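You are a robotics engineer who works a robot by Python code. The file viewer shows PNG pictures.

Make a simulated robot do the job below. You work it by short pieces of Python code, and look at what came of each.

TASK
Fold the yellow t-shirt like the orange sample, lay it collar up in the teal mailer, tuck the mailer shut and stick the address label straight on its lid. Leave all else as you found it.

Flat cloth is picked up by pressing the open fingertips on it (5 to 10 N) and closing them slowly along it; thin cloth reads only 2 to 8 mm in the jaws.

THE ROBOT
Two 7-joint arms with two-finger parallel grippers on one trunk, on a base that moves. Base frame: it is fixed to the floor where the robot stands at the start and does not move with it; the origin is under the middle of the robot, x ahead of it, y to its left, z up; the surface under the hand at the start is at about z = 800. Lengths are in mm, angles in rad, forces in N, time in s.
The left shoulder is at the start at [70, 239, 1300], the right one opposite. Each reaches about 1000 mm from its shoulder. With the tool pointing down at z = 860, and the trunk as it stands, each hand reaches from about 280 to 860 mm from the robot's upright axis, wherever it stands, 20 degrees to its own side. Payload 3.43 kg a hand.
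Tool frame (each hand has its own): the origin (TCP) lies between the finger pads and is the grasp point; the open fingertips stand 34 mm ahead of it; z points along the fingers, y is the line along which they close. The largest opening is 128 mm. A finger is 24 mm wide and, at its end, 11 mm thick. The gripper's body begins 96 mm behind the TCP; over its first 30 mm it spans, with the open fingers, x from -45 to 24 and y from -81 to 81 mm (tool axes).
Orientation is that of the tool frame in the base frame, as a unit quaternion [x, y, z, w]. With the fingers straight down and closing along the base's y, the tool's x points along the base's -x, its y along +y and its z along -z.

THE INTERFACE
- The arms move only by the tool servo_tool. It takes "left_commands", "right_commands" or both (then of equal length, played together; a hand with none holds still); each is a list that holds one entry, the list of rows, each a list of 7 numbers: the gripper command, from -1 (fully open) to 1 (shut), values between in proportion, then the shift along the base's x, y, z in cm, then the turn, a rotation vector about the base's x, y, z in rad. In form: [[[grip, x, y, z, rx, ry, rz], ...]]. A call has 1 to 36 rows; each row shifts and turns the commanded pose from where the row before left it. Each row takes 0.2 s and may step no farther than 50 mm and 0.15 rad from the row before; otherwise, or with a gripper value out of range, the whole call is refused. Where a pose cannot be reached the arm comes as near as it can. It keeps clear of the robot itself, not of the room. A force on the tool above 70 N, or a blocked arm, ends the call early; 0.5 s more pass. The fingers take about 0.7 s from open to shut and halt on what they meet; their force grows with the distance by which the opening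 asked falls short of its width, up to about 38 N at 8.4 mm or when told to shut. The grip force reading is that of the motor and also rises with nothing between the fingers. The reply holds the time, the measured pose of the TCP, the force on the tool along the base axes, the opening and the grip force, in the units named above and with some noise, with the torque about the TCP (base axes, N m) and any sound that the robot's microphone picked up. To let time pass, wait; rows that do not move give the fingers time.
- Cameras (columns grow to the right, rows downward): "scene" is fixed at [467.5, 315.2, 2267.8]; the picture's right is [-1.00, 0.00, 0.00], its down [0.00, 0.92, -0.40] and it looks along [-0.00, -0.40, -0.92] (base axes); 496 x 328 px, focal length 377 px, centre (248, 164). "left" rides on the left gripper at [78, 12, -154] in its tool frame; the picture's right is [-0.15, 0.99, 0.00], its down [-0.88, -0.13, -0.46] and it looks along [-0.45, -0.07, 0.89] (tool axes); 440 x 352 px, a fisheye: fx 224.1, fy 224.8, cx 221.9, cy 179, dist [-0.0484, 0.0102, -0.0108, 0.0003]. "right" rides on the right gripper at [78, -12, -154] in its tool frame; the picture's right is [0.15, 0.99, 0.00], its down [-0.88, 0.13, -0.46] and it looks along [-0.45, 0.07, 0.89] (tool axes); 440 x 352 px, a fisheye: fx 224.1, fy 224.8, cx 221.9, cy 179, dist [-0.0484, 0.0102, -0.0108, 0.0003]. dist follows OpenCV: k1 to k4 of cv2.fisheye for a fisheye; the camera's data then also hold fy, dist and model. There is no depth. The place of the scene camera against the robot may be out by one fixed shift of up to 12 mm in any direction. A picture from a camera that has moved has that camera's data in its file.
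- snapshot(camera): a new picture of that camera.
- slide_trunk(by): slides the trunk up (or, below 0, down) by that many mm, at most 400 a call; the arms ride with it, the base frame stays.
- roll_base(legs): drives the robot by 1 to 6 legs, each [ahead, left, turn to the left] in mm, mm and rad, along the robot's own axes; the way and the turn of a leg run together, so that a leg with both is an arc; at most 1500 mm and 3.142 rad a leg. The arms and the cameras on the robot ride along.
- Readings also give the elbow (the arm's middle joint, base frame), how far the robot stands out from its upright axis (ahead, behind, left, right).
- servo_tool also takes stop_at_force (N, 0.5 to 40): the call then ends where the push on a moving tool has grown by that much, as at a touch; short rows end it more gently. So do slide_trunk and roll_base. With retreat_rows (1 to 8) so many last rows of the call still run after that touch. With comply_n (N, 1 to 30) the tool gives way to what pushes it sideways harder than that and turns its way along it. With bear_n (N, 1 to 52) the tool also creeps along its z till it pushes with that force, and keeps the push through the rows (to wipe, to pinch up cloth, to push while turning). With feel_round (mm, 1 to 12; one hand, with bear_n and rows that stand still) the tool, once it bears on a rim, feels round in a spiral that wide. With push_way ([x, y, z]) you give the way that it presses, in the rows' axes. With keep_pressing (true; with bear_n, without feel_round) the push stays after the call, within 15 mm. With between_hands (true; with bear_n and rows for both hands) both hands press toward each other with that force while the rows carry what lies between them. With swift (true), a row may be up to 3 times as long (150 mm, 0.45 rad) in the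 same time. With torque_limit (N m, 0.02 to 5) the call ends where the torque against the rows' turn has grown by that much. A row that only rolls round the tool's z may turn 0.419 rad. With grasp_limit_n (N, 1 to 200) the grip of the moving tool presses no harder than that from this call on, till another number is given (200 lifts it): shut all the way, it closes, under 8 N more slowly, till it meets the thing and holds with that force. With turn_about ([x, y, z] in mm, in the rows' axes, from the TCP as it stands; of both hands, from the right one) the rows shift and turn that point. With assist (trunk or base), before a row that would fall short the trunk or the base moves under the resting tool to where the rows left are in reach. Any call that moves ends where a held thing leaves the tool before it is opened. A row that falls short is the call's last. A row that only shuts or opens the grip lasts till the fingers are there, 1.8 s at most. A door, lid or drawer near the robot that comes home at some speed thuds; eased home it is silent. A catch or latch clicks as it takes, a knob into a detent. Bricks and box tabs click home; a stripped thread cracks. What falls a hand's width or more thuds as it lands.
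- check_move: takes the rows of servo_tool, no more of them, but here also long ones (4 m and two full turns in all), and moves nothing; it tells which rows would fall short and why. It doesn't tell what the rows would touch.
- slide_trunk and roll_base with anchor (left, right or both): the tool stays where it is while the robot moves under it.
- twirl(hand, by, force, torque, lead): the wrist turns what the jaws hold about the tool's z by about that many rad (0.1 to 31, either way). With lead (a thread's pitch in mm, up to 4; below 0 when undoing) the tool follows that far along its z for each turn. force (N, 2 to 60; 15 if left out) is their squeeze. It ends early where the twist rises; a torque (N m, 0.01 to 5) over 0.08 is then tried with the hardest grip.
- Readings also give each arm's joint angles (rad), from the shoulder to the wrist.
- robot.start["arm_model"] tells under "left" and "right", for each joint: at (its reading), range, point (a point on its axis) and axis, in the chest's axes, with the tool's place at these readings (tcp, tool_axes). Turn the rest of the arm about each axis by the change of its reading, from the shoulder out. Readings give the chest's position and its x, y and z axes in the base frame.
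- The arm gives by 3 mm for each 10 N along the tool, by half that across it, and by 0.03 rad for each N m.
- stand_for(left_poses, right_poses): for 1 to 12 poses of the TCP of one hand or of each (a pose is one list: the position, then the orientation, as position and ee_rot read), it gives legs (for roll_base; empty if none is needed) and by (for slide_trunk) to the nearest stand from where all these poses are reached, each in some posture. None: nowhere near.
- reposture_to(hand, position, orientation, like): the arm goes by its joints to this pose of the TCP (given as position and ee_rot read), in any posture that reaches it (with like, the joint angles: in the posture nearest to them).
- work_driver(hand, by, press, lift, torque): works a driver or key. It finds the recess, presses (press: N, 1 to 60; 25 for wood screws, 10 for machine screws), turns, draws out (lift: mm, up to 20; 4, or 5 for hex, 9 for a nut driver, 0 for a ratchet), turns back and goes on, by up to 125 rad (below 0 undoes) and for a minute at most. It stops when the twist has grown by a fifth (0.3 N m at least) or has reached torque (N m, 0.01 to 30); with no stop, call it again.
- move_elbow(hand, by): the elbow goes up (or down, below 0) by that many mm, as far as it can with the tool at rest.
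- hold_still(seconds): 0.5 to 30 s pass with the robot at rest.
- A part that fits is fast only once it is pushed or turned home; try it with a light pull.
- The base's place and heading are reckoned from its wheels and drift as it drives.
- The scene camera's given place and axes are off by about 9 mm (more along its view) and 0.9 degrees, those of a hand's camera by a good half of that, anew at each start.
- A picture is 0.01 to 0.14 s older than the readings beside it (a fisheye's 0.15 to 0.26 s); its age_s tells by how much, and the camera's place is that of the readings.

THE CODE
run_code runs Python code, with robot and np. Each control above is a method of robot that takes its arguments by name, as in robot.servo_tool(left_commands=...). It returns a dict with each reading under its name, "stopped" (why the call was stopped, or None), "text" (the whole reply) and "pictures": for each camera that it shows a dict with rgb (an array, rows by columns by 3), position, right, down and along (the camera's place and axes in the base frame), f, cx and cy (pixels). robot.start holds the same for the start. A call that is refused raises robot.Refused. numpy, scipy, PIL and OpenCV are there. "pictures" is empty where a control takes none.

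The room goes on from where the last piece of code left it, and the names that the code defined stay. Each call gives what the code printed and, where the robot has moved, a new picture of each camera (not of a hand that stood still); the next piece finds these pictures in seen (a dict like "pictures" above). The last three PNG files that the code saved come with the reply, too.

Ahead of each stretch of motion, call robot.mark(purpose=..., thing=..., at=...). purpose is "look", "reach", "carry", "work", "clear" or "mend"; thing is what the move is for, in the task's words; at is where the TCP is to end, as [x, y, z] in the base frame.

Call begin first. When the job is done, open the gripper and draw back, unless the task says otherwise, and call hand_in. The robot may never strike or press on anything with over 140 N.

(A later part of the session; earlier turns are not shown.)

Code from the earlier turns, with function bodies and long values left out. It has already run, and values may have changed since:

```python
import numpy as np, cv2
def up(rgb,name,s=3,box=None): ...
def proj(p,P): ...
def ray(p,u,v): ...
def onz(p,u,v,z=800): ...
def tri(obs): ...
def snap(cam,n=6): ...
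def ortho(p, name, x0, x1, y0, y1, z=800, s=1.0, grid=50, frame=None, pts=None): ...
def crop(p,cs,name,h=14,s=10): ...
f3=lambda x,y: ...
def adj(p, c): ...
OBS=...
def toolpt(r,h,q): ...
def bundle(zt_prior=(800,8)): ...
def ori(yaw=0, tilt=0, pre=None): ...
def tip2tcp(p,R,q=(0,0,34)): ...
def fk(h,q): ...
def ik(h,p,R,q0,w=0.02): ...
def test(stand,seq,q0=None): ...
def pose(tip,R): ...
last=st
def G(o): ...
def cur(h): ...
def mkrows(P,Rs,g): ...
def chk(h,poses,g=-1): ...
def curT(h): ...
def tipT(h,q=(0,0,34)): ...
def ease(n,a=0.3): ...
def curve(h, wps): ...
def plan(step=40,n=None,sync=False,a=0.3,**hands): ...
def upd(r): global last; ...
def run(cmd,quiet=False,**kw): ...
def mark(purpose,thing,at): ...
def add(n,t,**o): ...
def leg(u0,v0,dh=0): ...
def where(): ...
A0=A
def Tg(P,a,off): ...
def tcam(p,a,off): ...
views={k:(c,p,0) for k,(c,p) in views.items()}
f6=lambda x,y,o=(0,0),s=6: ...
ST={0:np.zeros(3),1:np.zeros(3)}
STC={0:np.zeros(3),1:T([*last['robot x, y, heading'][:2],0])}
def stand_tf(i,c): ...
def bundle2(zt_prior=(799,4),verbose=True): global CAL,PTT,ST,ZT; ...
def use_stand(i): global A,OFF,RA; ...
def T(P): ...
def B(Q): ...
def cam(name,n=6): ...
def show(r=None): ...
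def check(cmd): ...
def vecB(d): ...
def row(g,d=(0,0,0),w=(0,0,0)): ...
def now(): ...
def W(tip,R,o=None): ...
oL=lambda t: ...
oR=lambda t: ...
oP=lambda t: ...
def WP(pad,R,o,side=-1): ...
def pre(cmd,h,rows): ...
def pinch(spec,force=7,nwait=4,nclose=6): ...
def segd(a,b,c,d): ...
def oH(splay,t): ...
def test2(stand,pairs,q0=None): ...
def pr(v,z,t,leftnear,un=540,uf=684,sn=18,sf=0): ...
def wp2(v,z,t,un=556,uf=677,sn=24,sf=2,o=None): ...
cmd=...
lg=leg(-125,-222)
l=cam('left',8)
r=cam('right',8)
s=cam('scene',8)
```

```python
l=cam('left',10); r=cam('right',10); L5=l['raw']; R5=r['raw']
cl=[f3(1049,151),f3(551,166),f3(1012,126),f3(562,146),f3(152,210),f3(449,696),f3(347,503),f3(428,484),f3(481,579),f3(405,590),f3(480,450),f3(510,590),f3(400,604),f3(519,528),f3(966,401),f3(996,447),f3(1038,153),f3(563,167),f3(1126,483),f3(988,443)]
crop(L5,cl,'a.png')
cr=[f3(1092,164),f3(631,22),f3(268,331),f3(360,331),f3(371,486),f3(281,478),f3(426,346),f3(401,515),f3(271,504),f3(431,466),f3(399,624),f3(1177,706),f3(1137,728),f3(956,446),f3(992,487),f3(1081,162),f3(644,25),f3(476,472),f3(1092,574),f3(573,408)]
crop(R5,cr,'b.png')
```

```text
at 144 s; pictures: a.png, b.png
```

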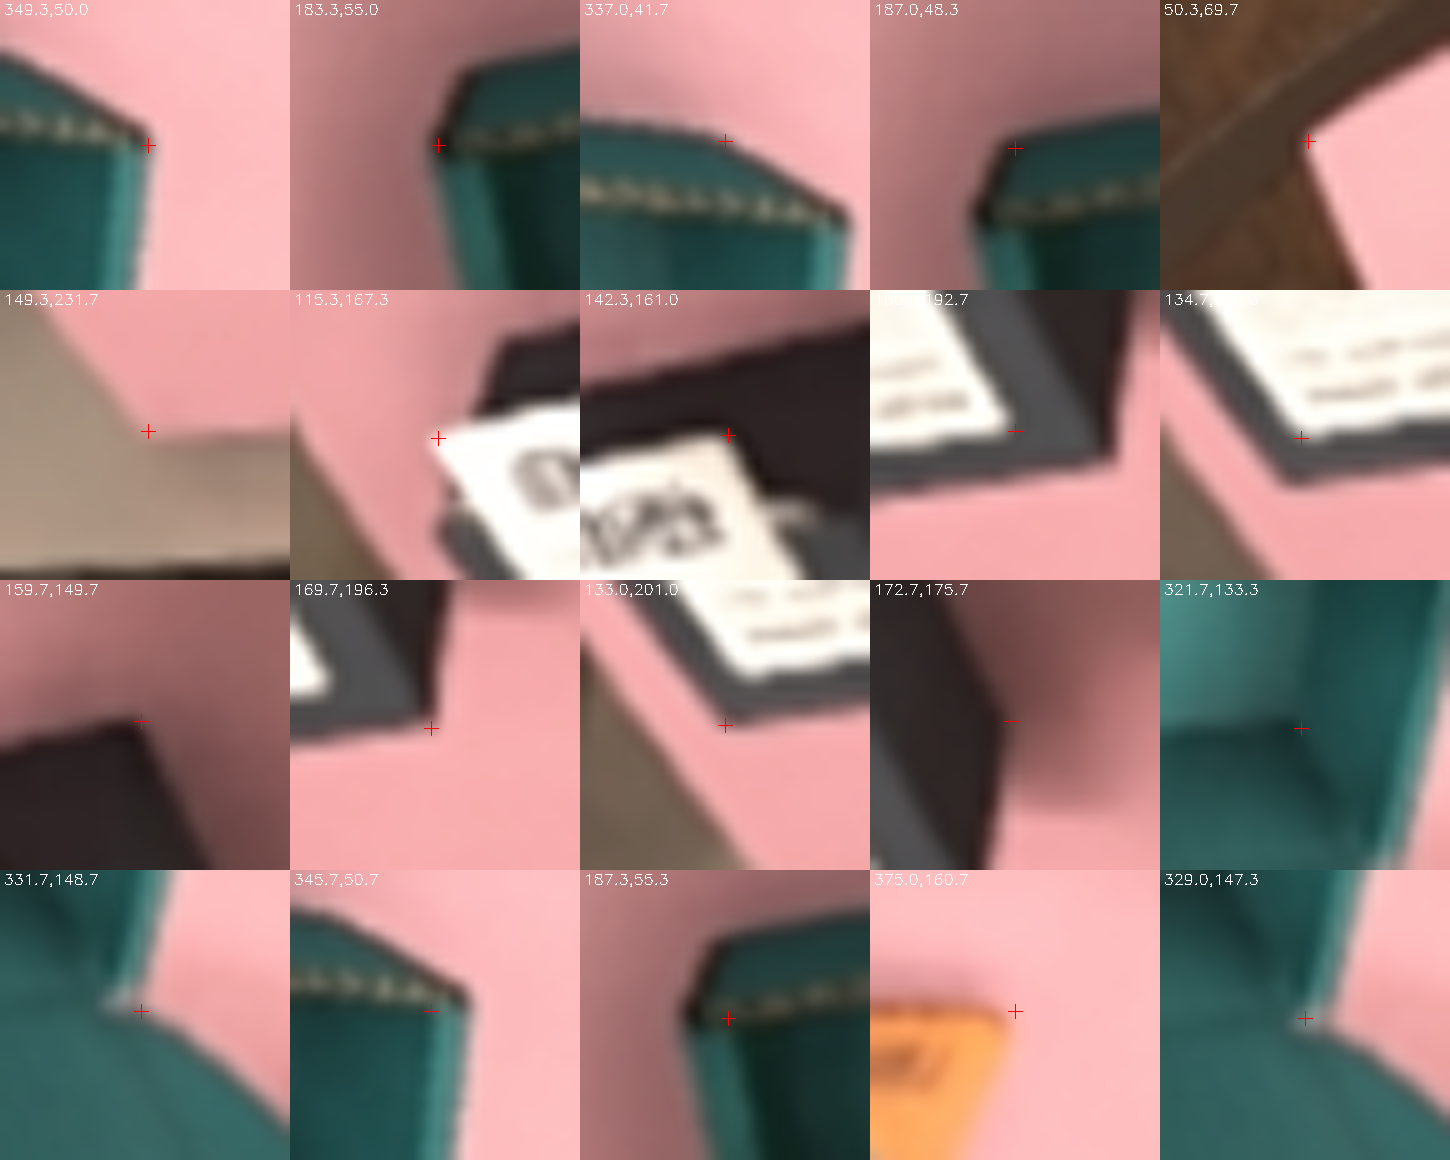

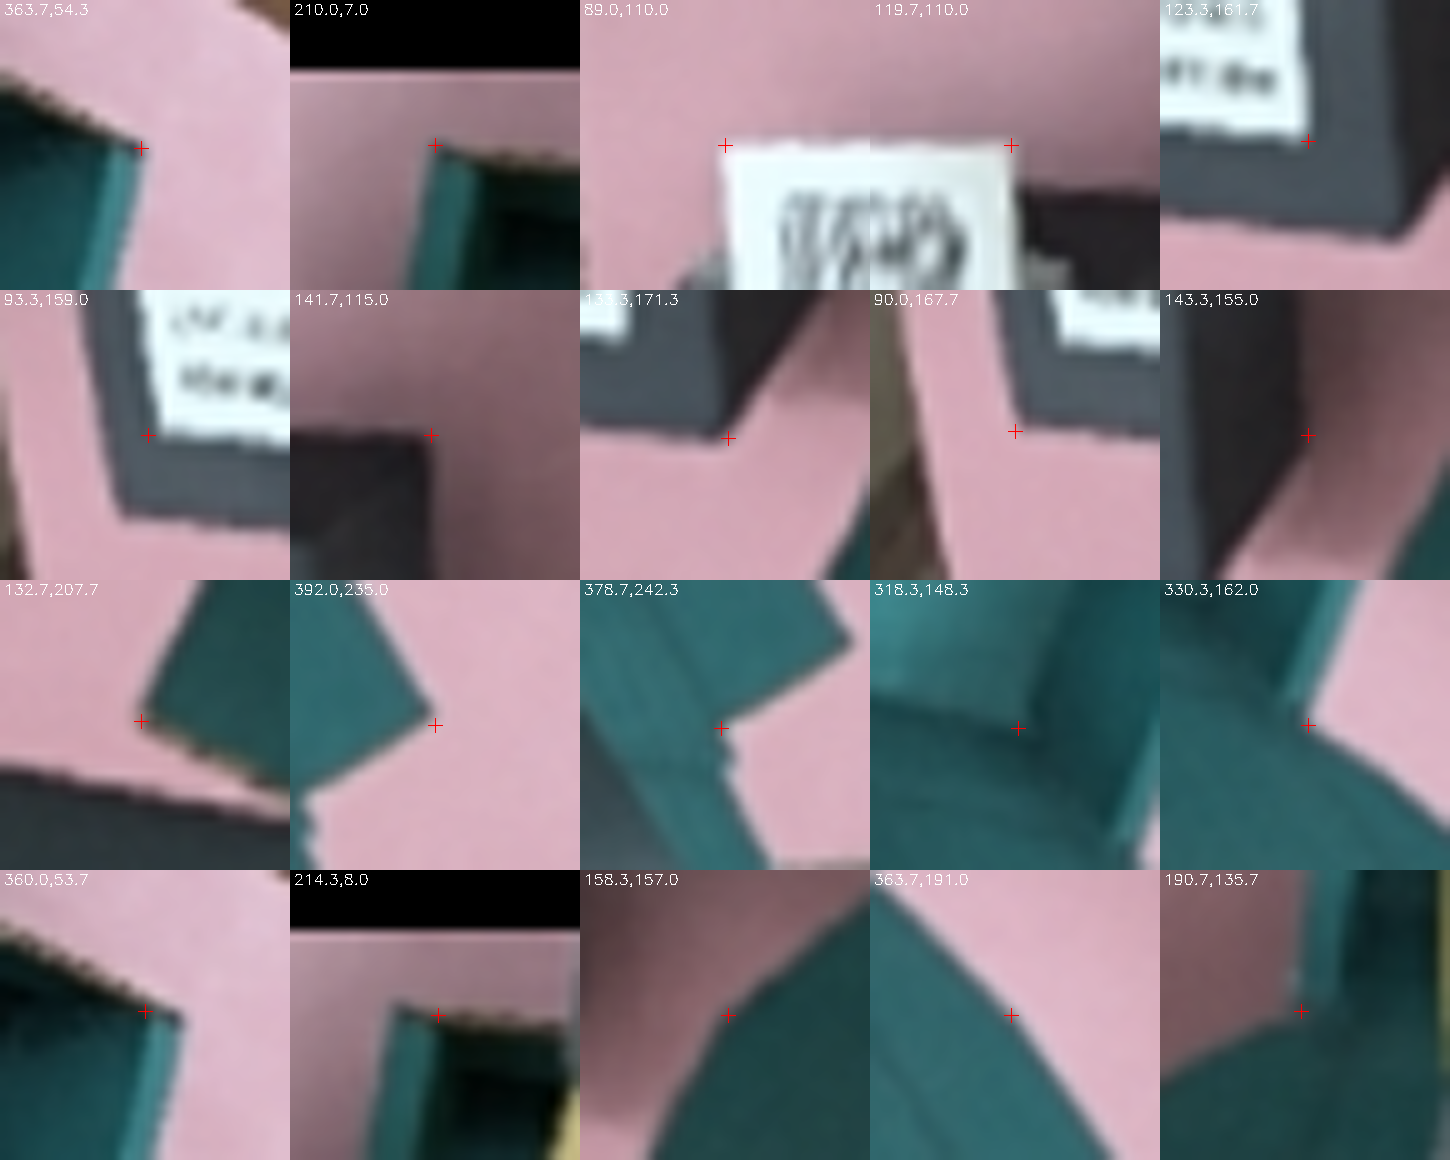

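```python
ST[2]=np.array([0,0,0.012]); STC[2]=Tg([*last['robot x, y, heading'][:2],0],A0,0)
views.update({'L5':('left',L5,2),'R5':('right',R5,2)})
add('boxFLt',0,L5=(349.7,49.2),R5=(364.2,54)); add('boxFRt',0,L5=(182.6,54.4),R5=(209.7,6.8)); add('boxFLb',1,L5=(337.5,41.8)); add('boxFRb',1,L5=(185.9,47.3))
add('tabFR',1,L5=(149.4,232.8)); add('labNR',0,L5=(114.6,167.1),R5=(88.9,109.8)); add('labNL',0,L5=(142.1,161),R5=(119.8,109.8))
add('labFL',0,L5=(160,192.4),R5=(123.3,162.2),R0=(110.7,44.7)); add('labFR',0,L5=(135.2,196.5),R5=(94.2,158.9),R0=(83.3,35.7))
add('dispNLb',1,L5=(159.3,149.4),R5=(141.5,115)); add('dispFLt',0,L5=(170.2,195.7),R5=(132.8,171.6)); add('dispFRt',0,L5=(132.8,201.1),R5=(90.3,166.9)); add('dispFLb',1,L5=(172.8,176),R5=(143.3,157))
add('wingR',0,R5=(132.4,207.8)); add('wingL',0,R5=(392,233.8)); add('boxBLin',0,L5=(321.4,132),R5=(318.8,148.5)); add('boxFLin',0,L5=(346,50.5),R5=(360.5,53.8)); add('boxFRin',0,L5=(187.6,55.2),R5=(214.4,9.0))
del OBS['boxBLt']
V=bundle2(zt_prior=(800.5,0.7)); use_stand(2); show(); where()
```

```text
{'scene': array([-7.511,  5.609,  7.225, -0.015, -0.005,  0.001]), 'left': array([-1.77 ,  2.842, -1.622, -0.003, -0.003, -0.001]), 'right': array([ 0.31 ,  5.539, -0.697, -0.006,  0.002, -0.009])} 799.882213828527 [-1.166 -0.126] {0: array([0., 0., 0.]), 1: array([ 2.919, -1.888,  0.012]), 2: array([11.405, -2.805,  0.016])} 58.077498058722554
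hemN [445.7 273.2 800.8] maxres 0.9
hemF [776.9 272.6 800.6] maxres 0.8
pitF [779.3 535.2 800.7] maxres 0.9
slvF1 [818.2 517.5 800.8] maxres 0.3
pitN [446.3 535.8 800.7] maxres 0.9
slvN1 [408.9 520.8 800.8] maxres 0.9
tabFR [1002.6 -697.9  799.9] maxres 0.9
boxBLb [587.8 -67.1 799.9] maxres 1.0
boxFLt [333.  -66.1 857.5] maxres 1.1
dispFRt [ 688.8 -610.7  868.7] maxres 0.5
dispFLt [ 683.7 -494.1  868.1] maxres 0.3
dispFLb [ 682.5 -492.9  799.9] maxres 0.5
dispNLb [ 576.5 -498.4  799.7] maxres 0.3
sampBR [715.1  -6.2 810.1] maxres 0.7
slvF2 [874.6 610.4 801. ] maxres 0.5
slvN2 [351.6 612.  801. ] maxres 0.3
sampBL [719.8 166.4 803.6] maxres 0.6
sampTR [906.9 -12.9 802.2] maxres 0.1
estop [-158.2  150.2  260.3] maxres 0.3
wingL [ 587.5  -28.5 1081.2] maxres 0.6
wingR [ 587.3 -407.9 1080.7] maxres 2.8
notchR [ 586.4 -364.7 1099.8] maxres 0.9
notchL [ 589.1  -79.6 1104.8] maxres 0.5
flapL [ 586.5  -87.7 1151.2] maxres 0.1
flapR [ 586.8 -352.4 1151.2] maxres 1.4
labNR [ 546.4 -596.1  872.1] maxres 0.2
labNL [ 543.1 -519.3  871.7] maxres 0.6
boxFRt [ 331.7 -374.9  852.7] maxres 0.6
boxFLb [334.3 -65.4 800.2] maxres 1.3
boxFRb [ 331.9 -373.9  799.9] maxres 0.0
labFL [ 657.7 -513.3  874.9] maxres 0.7
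labFR [ 661.7 -590.1  875. ] maxres 0.4
boxBLin [588.1 -70.4 792.9] maxres 0.1
boxFLin [336.6 -74.1 856.6] maxres 0.1
boxFRin [ 334.9 -366.4  852. ] maxres 0.1
t 142.7 stopped: None
  left tcp [ 358.4 -320.  1113.9] tip [ 371.  -320.  1082.3] z [ 0.37  0.   -0.93] y [-0.01  1.   -0.  ] open 7.0 gf 7.2 F [-0.4  0.1 -1.2] q [ 1.74 -0.01 -1.63  2.02 -1.79  1.61 -1.11]
  right tcp [ 502.3 -319.2 1114. ] tip [ 505.8 -319.3 1080.2] z [ 0.1  -0.   -0.99] y [-0.01  1.   -0.  ] open 6.5 gf 7.3 F [-0.8  0.1 -0.1] q [ 1.67  0.52 -1.58  1.8   1.56 -1.56  1.28]
base [-113.2 -212.7    0. ] dh 0.0121 chest [-108. -211. 1304.]
at 144 s; pictures: none, as the robot has not moved
```

```python
l=cam('left',1); r=cam('right',1); up(l['rgb'],'a.png',6,(170,30,300,190)); up(r['rgb'],'b.png',6,(180,0,310,170))
for q,z in [((665,168),892),((745,203),897),((770,225),897)]: print(onz(l,*f3(*q),z).round(0))
s=cam('scene',1); print([onz(s,*f6(*q,(200,20)),897).round(0) for q in [(443,578),(745,620)]])
def wb(v,z,t,un=387,uf=522): return W([un,v,z+2],oH(22,t)),W([uf,v,z],oH(6,t))
ws=[wb(-385,1078,0),wb(-410,1050,0),wb(-392,1022,2),wb(-330,1005,8),wb(-270,965,15),wb(-225,908,22),wb(-195,862,26),wb(-165,835,28),wb(-150,828,28)]
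cmd=plan(step=19,sync=True,a=0.12,left=[w[0] for w in ws],right=[w[1] for w in ws]); check(cmd)
```

```text
[ 334. -311.  892.]
[ 357. -272.  897.]
[ 371. -260.  897.]
[array([ 532., -275.,  897.]), array([ 330., -327.,  897.])]
28 rows: every row is in reach
at 144 s; pictures: scene, a.png, b.png
```

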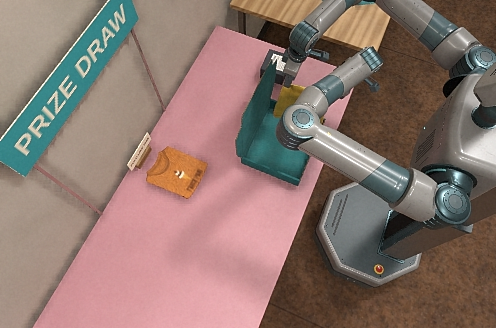

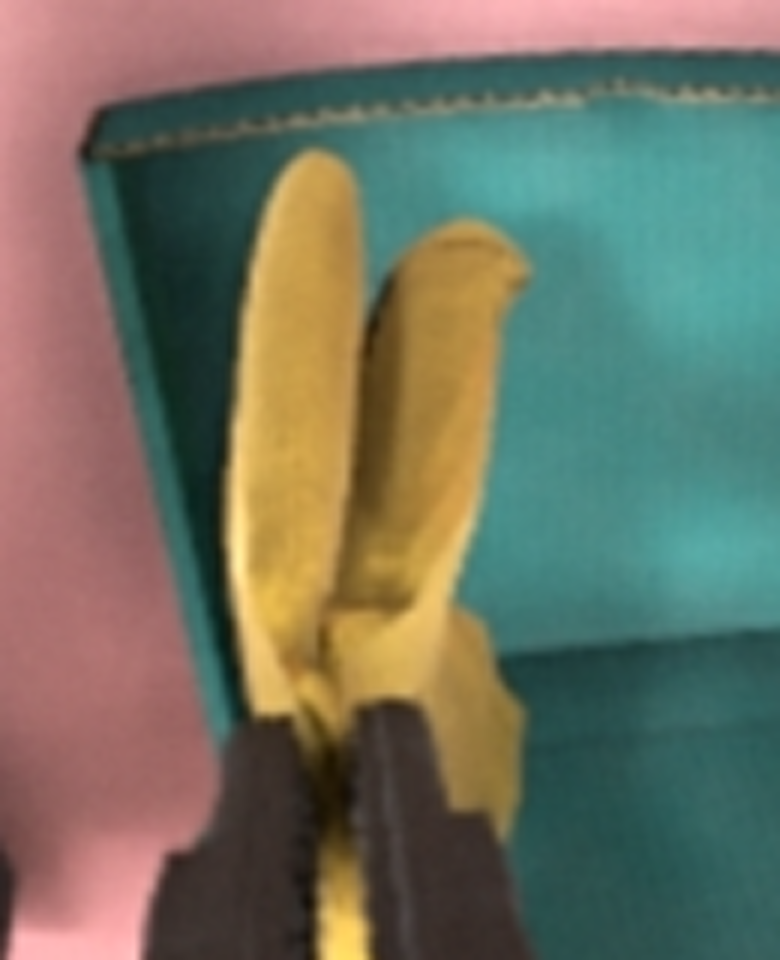

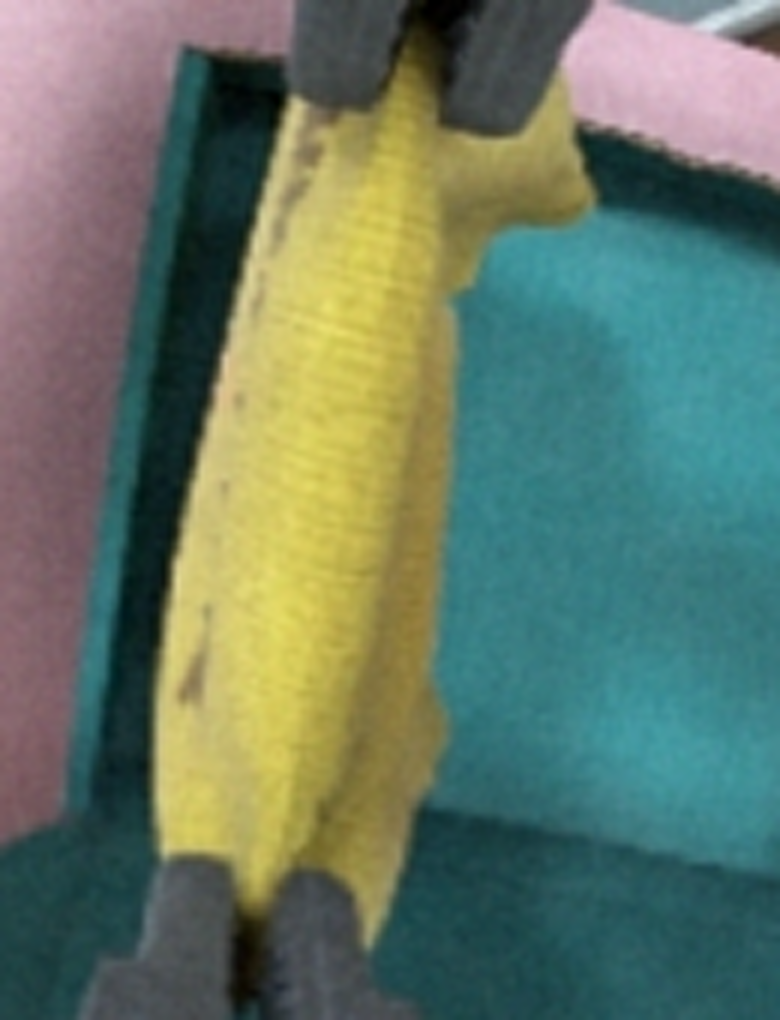

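```python
def wb(v,z,t,un=394,uf=529): return W([un,v,z+2],oH(22,t)),W([uf,v,z],oH(6,t))
ws=[wb(-405,1080,0),wb(-444,1064,0),wb(-438,1030,0),wb(-392,1019,4),wb(-330,1003,9),wb(-272,965,15),wb(-240,925,19)]
cmd=plan(step=19,sync=True,a=0.15,left=[w[0] for w in ws],right=[w[1] for w in ws])
if check(cmd):
    run(cmd); l=cam('left',3); r=cam('right',3); up(l['rgb'],'a.png',4,(40,0,360,250)); up(r['rgb'],'b.png',4,(40,0,360,250))
```

```text
25 rows: every row is in reach
t 150.6 stopped: None
  left tcp [ 381.  -230.9  956.9] tip [ 393.7 -241.   927. ] z [ 0.37 -0.3  -0.88] y [ 0.    0.95 -0.32] open 6.8 gf 7.0 F [ 0.4 -1.1 -0.9] q [ 1.43  0.38 -1.86  2.22 -2.38  1.24 -1.07]
  right tcp [ 525.1 -230.2  957.3] tip [ 528.6 -241.3  925.3] z [ 0.1  -0.32 -0.94] y [ 0.    0.95 -0.33] open 6.3 gf 6.9 F [ 0.6 -0.6 -1.8] q [ 1.49  0.12 -1.79  1.42  1.34 -1.63  1.33]
at 151 s; pictures: scene, right, left, a.png, b.png
```

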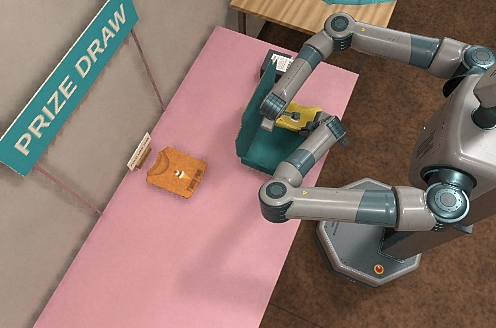

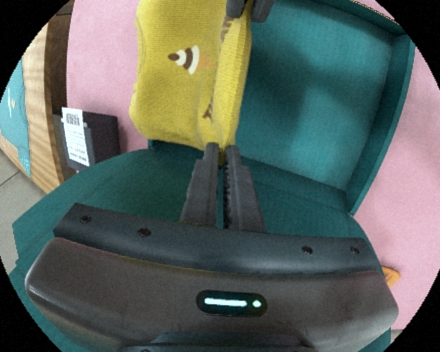

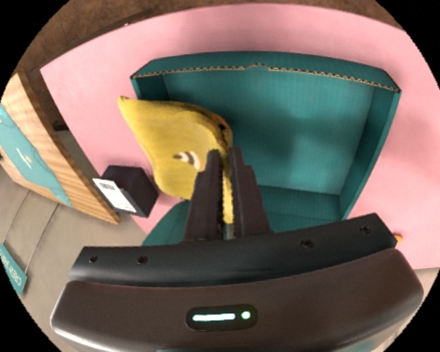

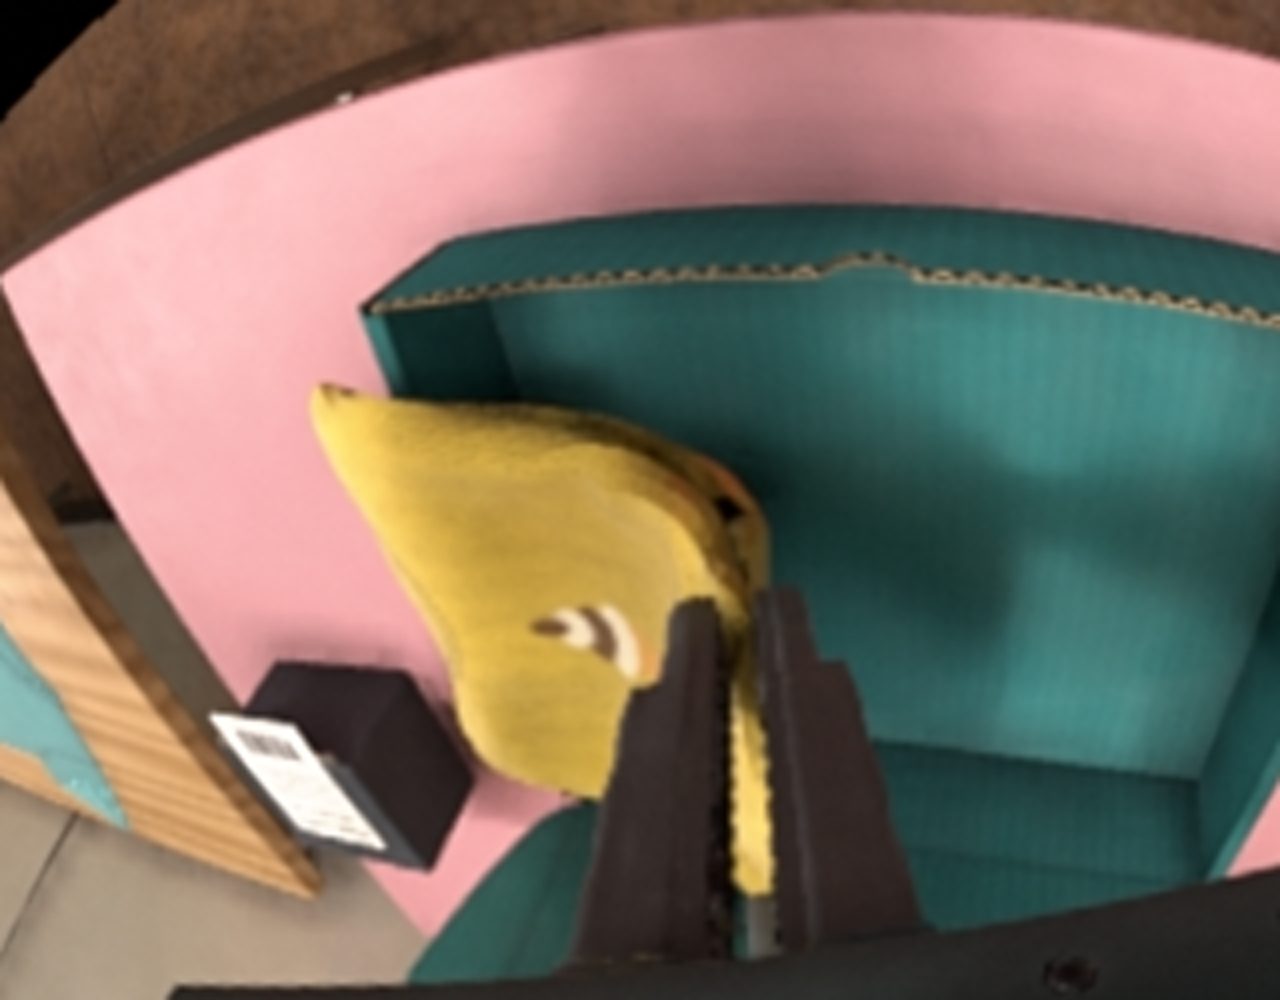

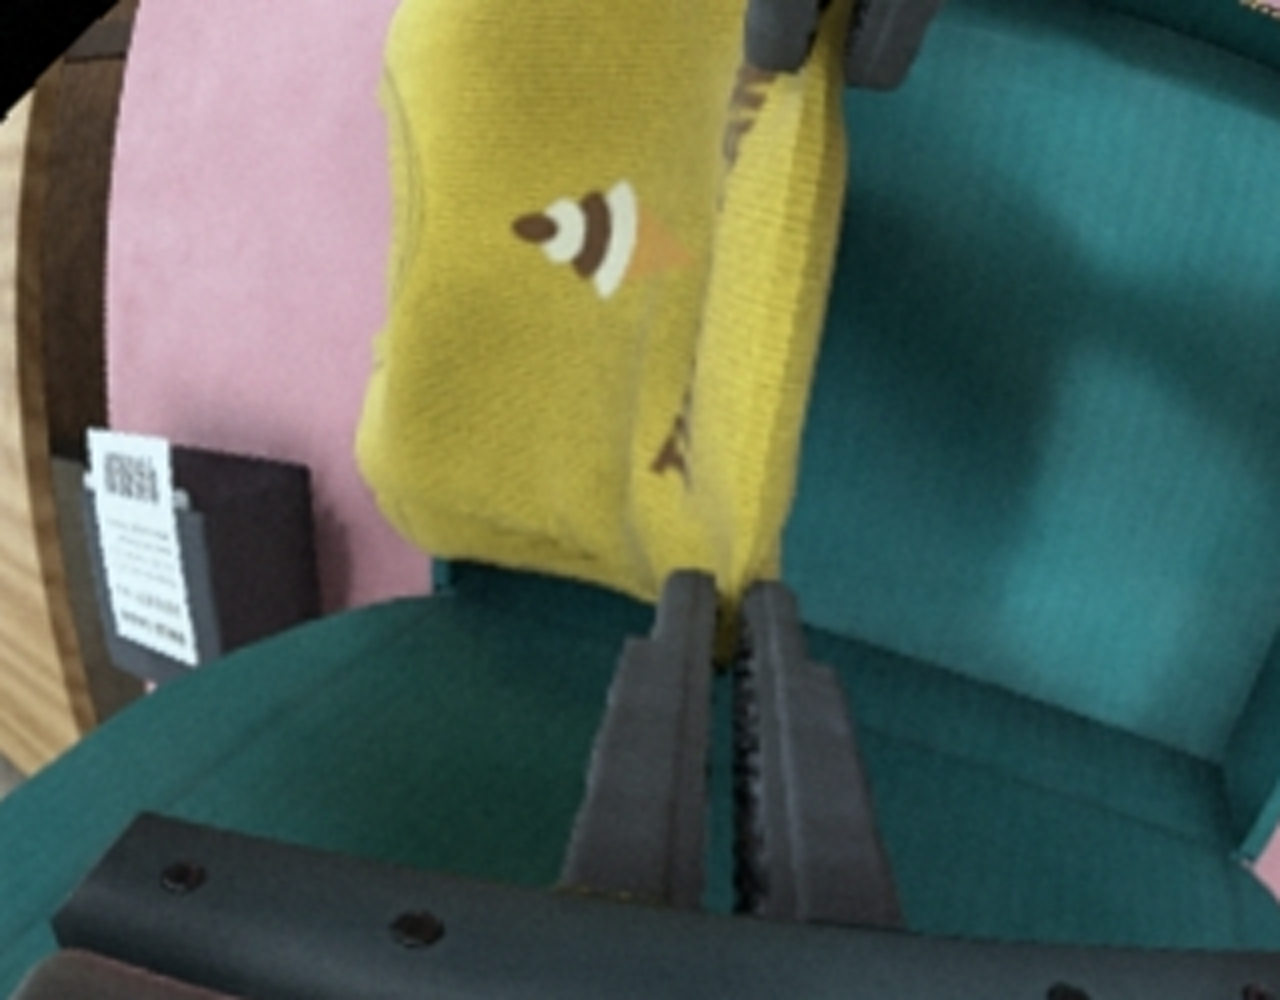

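```python
ws=[wb(-208,876,23),wb(-172,843,27),wb(-146,830,28)]
cmd=plan(step=14,sync=True,a=0.2,left=[w[0] for w in ws],right=[w[1] for w in ws])
if check(cmd):
    run(cmd); l=cam('left',6); r=cam('right',6); up(l['rgb'],'a.png',4,(40,0,360,250)); up(r['rgb'],'b.png',4,(40,0,360,250)); s=cam('scene',8); ortho(s,'c.png',300,620,-420,-20,z=812,s=3,grid=20)
```

```text
13 rows: every row is in reach
t 154.8 stopped: None
  left tcp [ 380.8 -130.5  859.3] tip [ 393.6 -145.4  831.5] z [ 0.38 -0.44 -0.82] y [ 0.    0.88 -0.47] open 6.8 gf 6.3 F [ 0.5 -1.6 -1. ] q [ 1.22  0.7  -1.95  2.17 -2.7   0.86 -1.16]
  right tcp [ 525.4 -129.3  859.3] tip [ 528.9 -145.3  829.5] z [ 0.1  -0.47 -0.88] y [ 0.    0.88 -0.47] open 6.1 gf 6.1 F [ 1.2 -1.7 -2.3] q [ 1.3  -0.28 -1.9   0.83  1.26 -1.62  1.19]
at 155 s; pictures: scene, right, left, a.png, b.png, c.png
```

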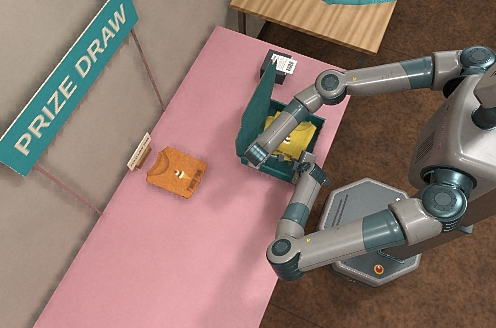

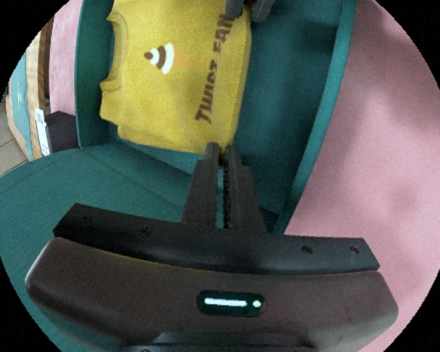

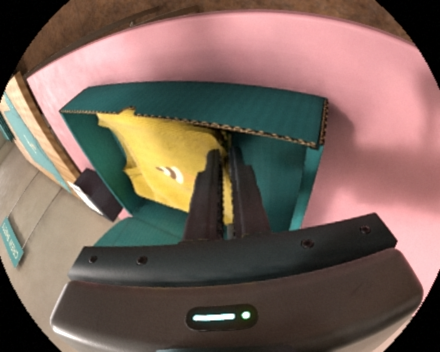

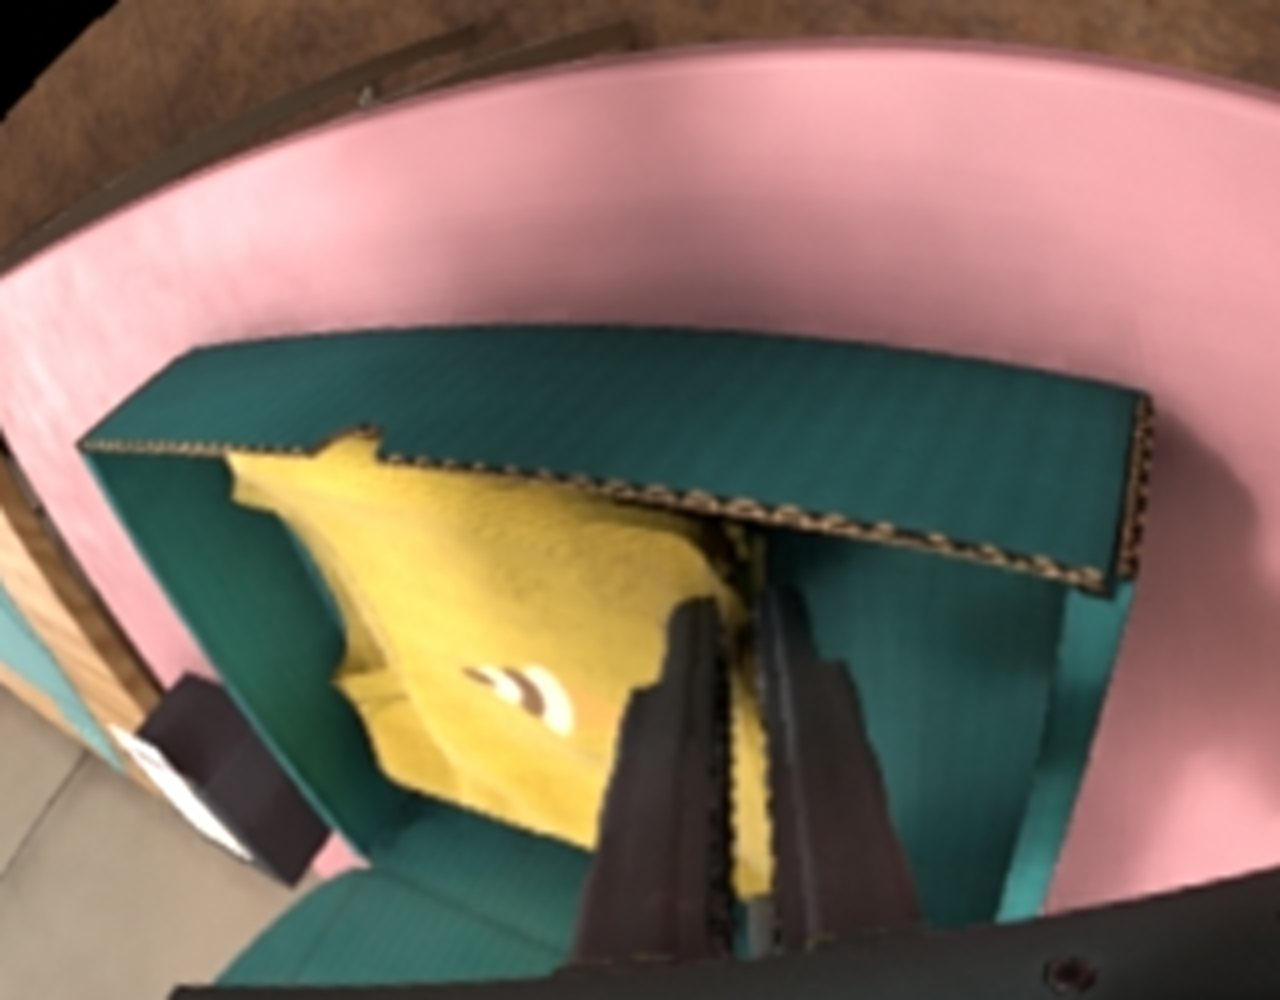

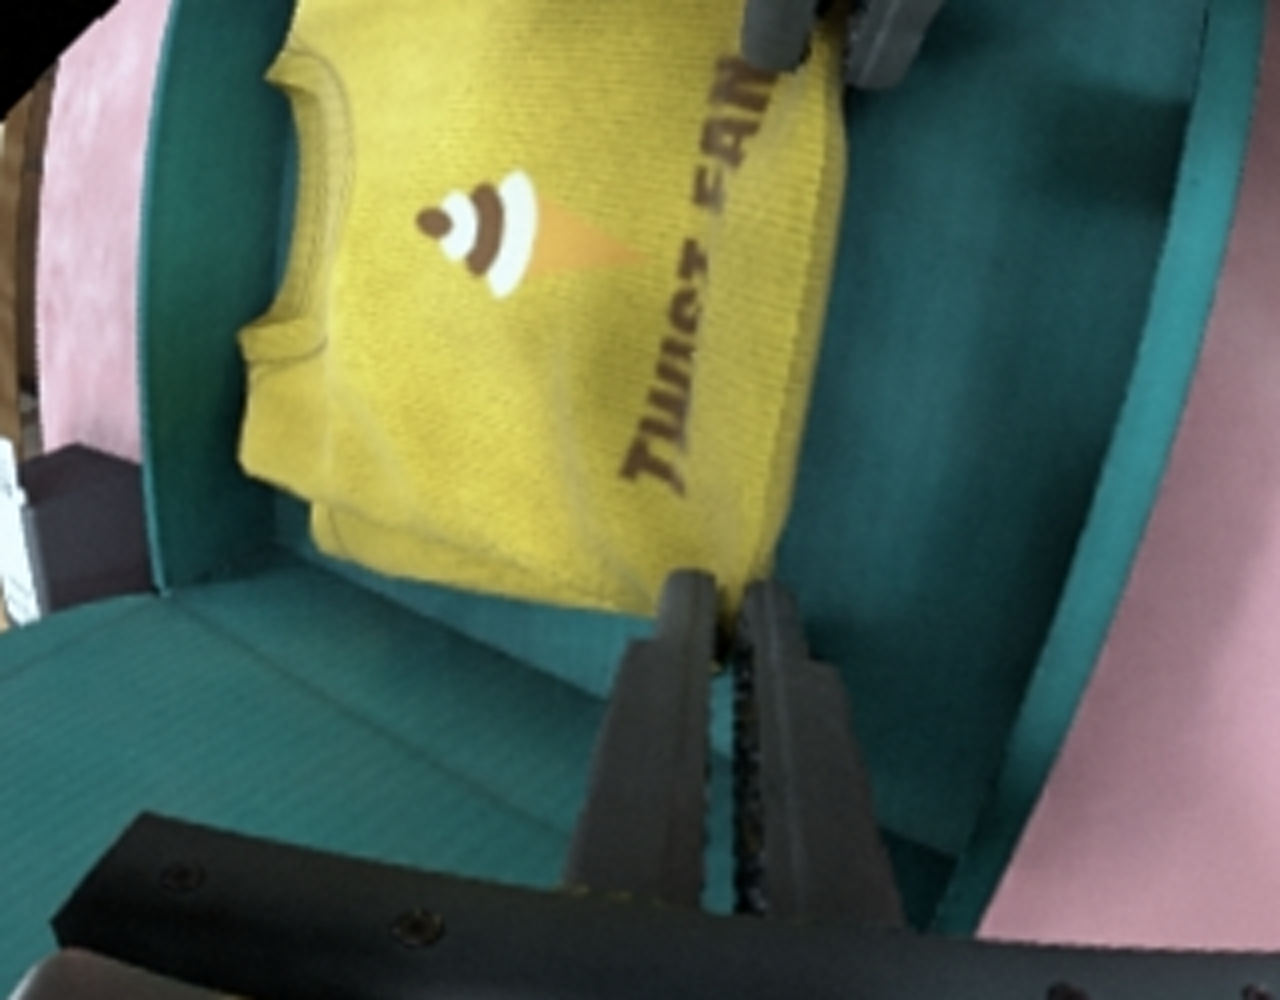

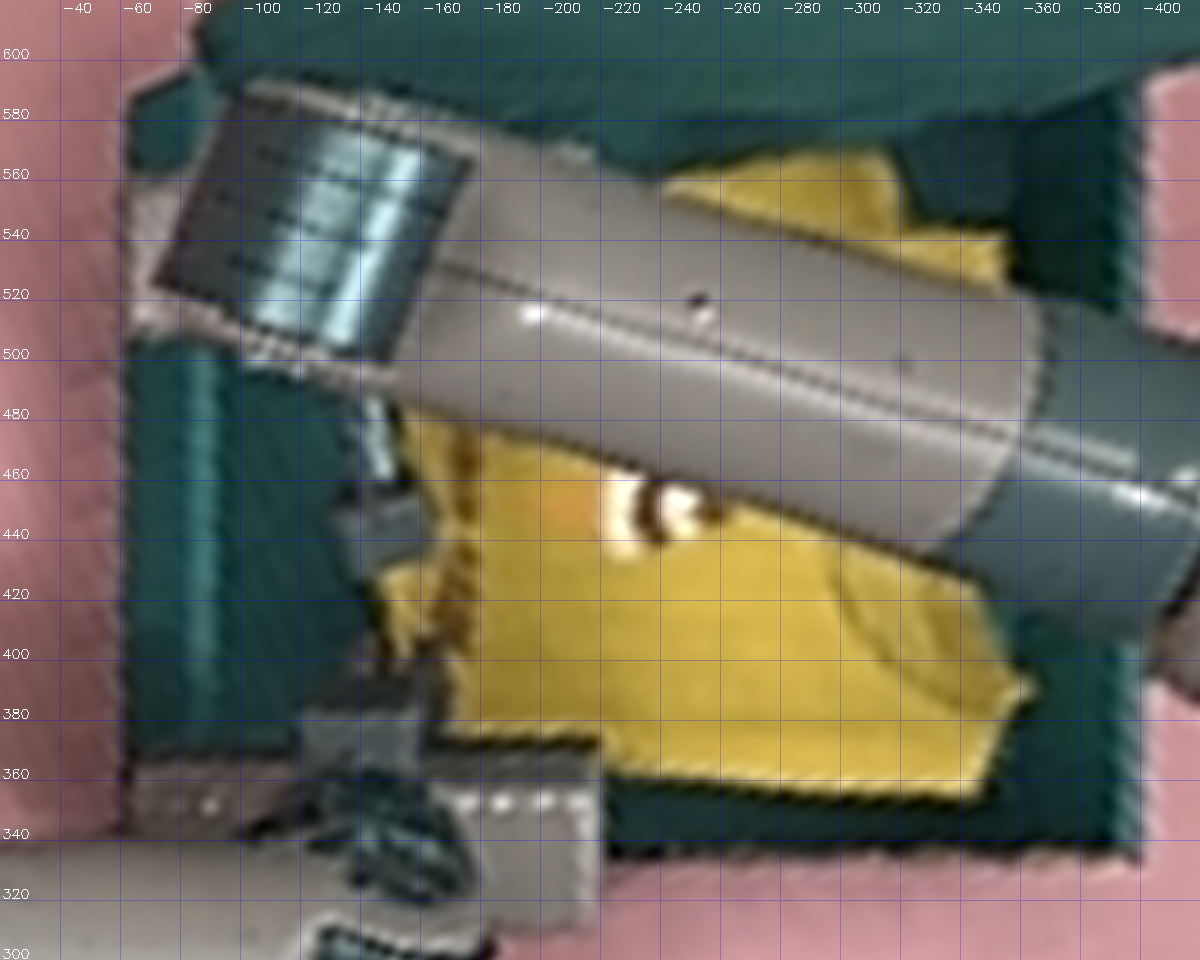

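```python
w=wb(-133,823,27)
cmd=plan(step=8,sync=True,left=[w[0]],right=[w[1]])
if check(cmd):
    run(cmd,quiet=True); mark('clear','yellow t-shirt',[500,-130,960])
    cmd=plan(step=22,sync=True,left=[W([390,-124,850],oH(22,22),22),W([370,-125,900],oH(22,10),30)],right=[W([527,-124,848],oH(7,22),22),W([512,-135,905],oH(10,8),30)])
    for h in('left','right'):
        pre(cmd,h,[row(G(16),(0,-1,2)),row(G(22))])
        for rw in cmd[h+'_commands'][0][2:]: rw[0]=min(rw[0],G(22))
    if check(cmd):
        run(cmd); l=cam('left',6); r=cam('right',6); up(l['rgb'],'a.png',4,(40,0,360,250)); ortho(r,'b.png',320,620,-400,-60,z=815,s=3.5,grid=20); s=cam('scene',8); ortho(s,'c.png',300,620,-420,-20,z=812,s=3,grid=20)
```

```text
3 rows: every row is in reach
9 rows: every row is in reach
t 158.3 stopped: None
  left tcp [ 357.9 -119.4  933.1] tip [ 370.7 -124.8  902.1] z [ 0.38 -0.16 -0.91] y [ 0.    0.99 -0.17] open 28.9 gf 0.1 F [-0.2 -0.5 -1. ] q [ 1.45  0.56 -1.98  2.35 -2.42  1.3  -1.14]
  right tcp [ 505.8 -131.2  940.2] tip [ 512.  -135.7  907.1] z [ 0.18 -0.13 -0.97] y [-0.    0.99 -0.14] open 29.3 gf 0.1 F [ 1.1  0.9 -1.4] q [ 1.44  0.02 -1.75  1.43  1.26 -1.48  1.45]
at 158 s; pictures: scene, right, left, a.png, b.png, c.png
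```

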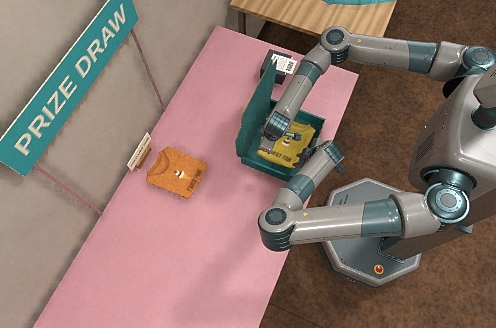

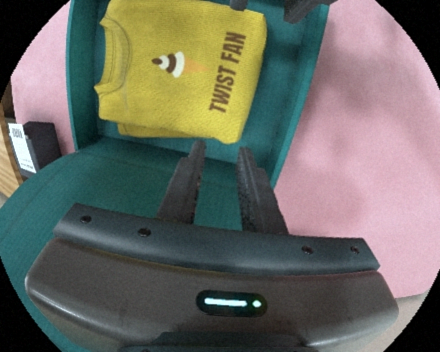

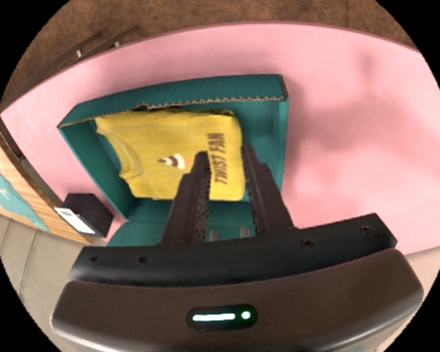

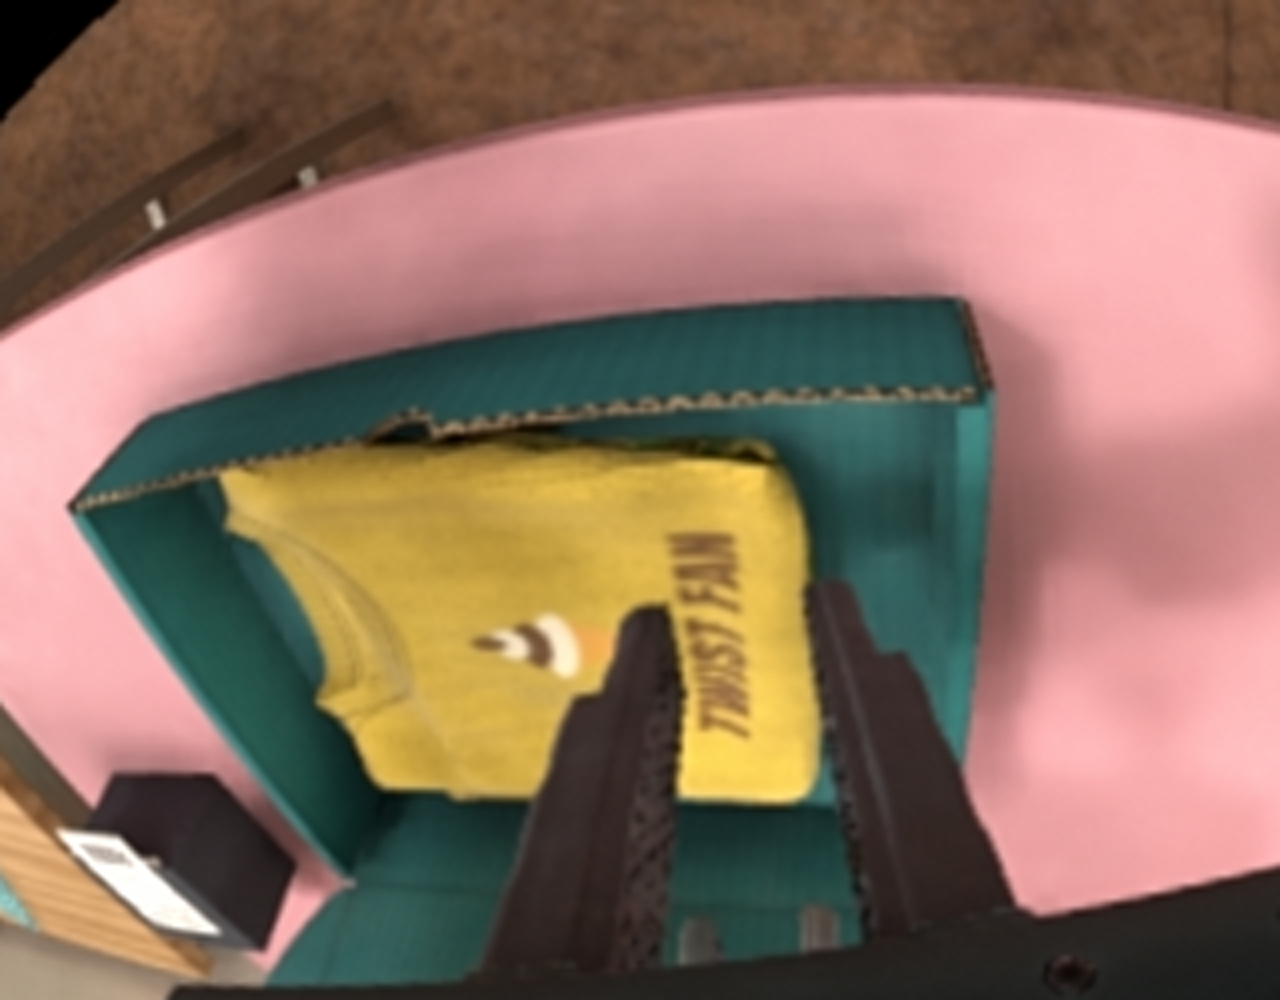

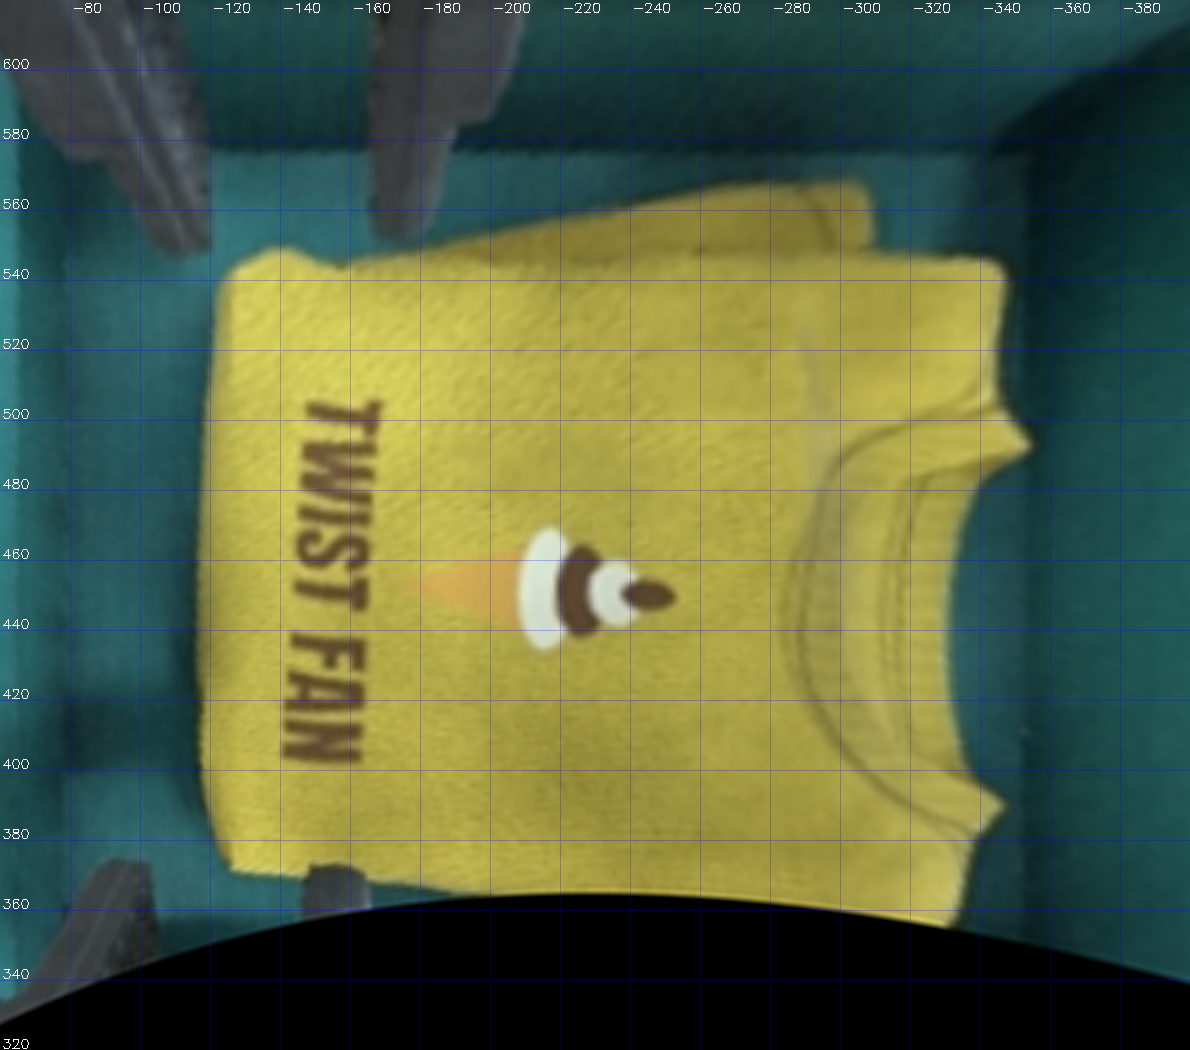

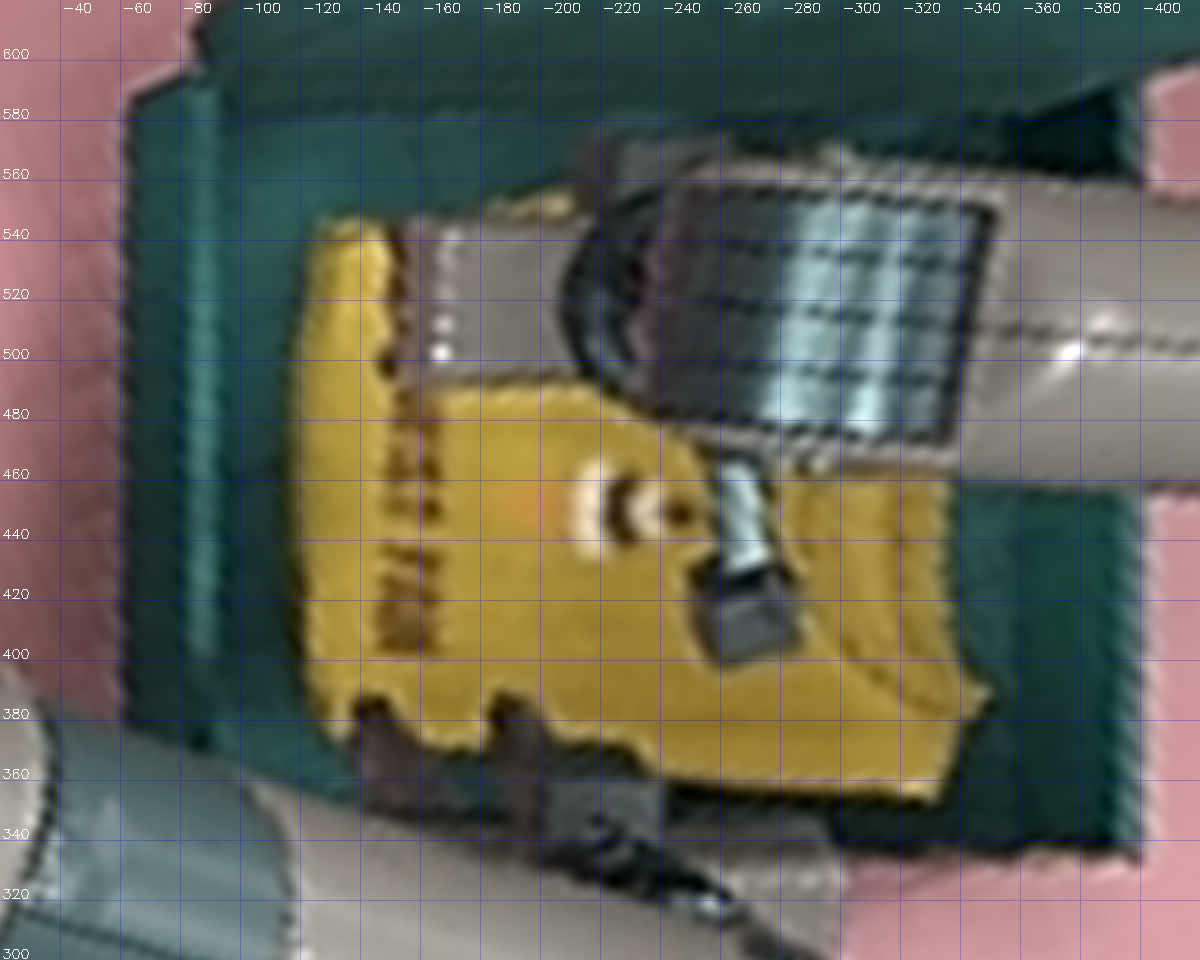

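```python
import inspect
where()
ps=cam('scene',6); pl=cam('left',4); pr=cam('right',4)
up(ps['rgb'],'s.png',3)
up(pl['rgb'],'l.png',2)
up(pr['rgb'],'r.png',2)
```

```text
base [-113.2 -212.7    0. ] dh 0.0121 chest [-108. -210. 1304.]
at 158 s; pictures: s.png, l.png, r.png
```

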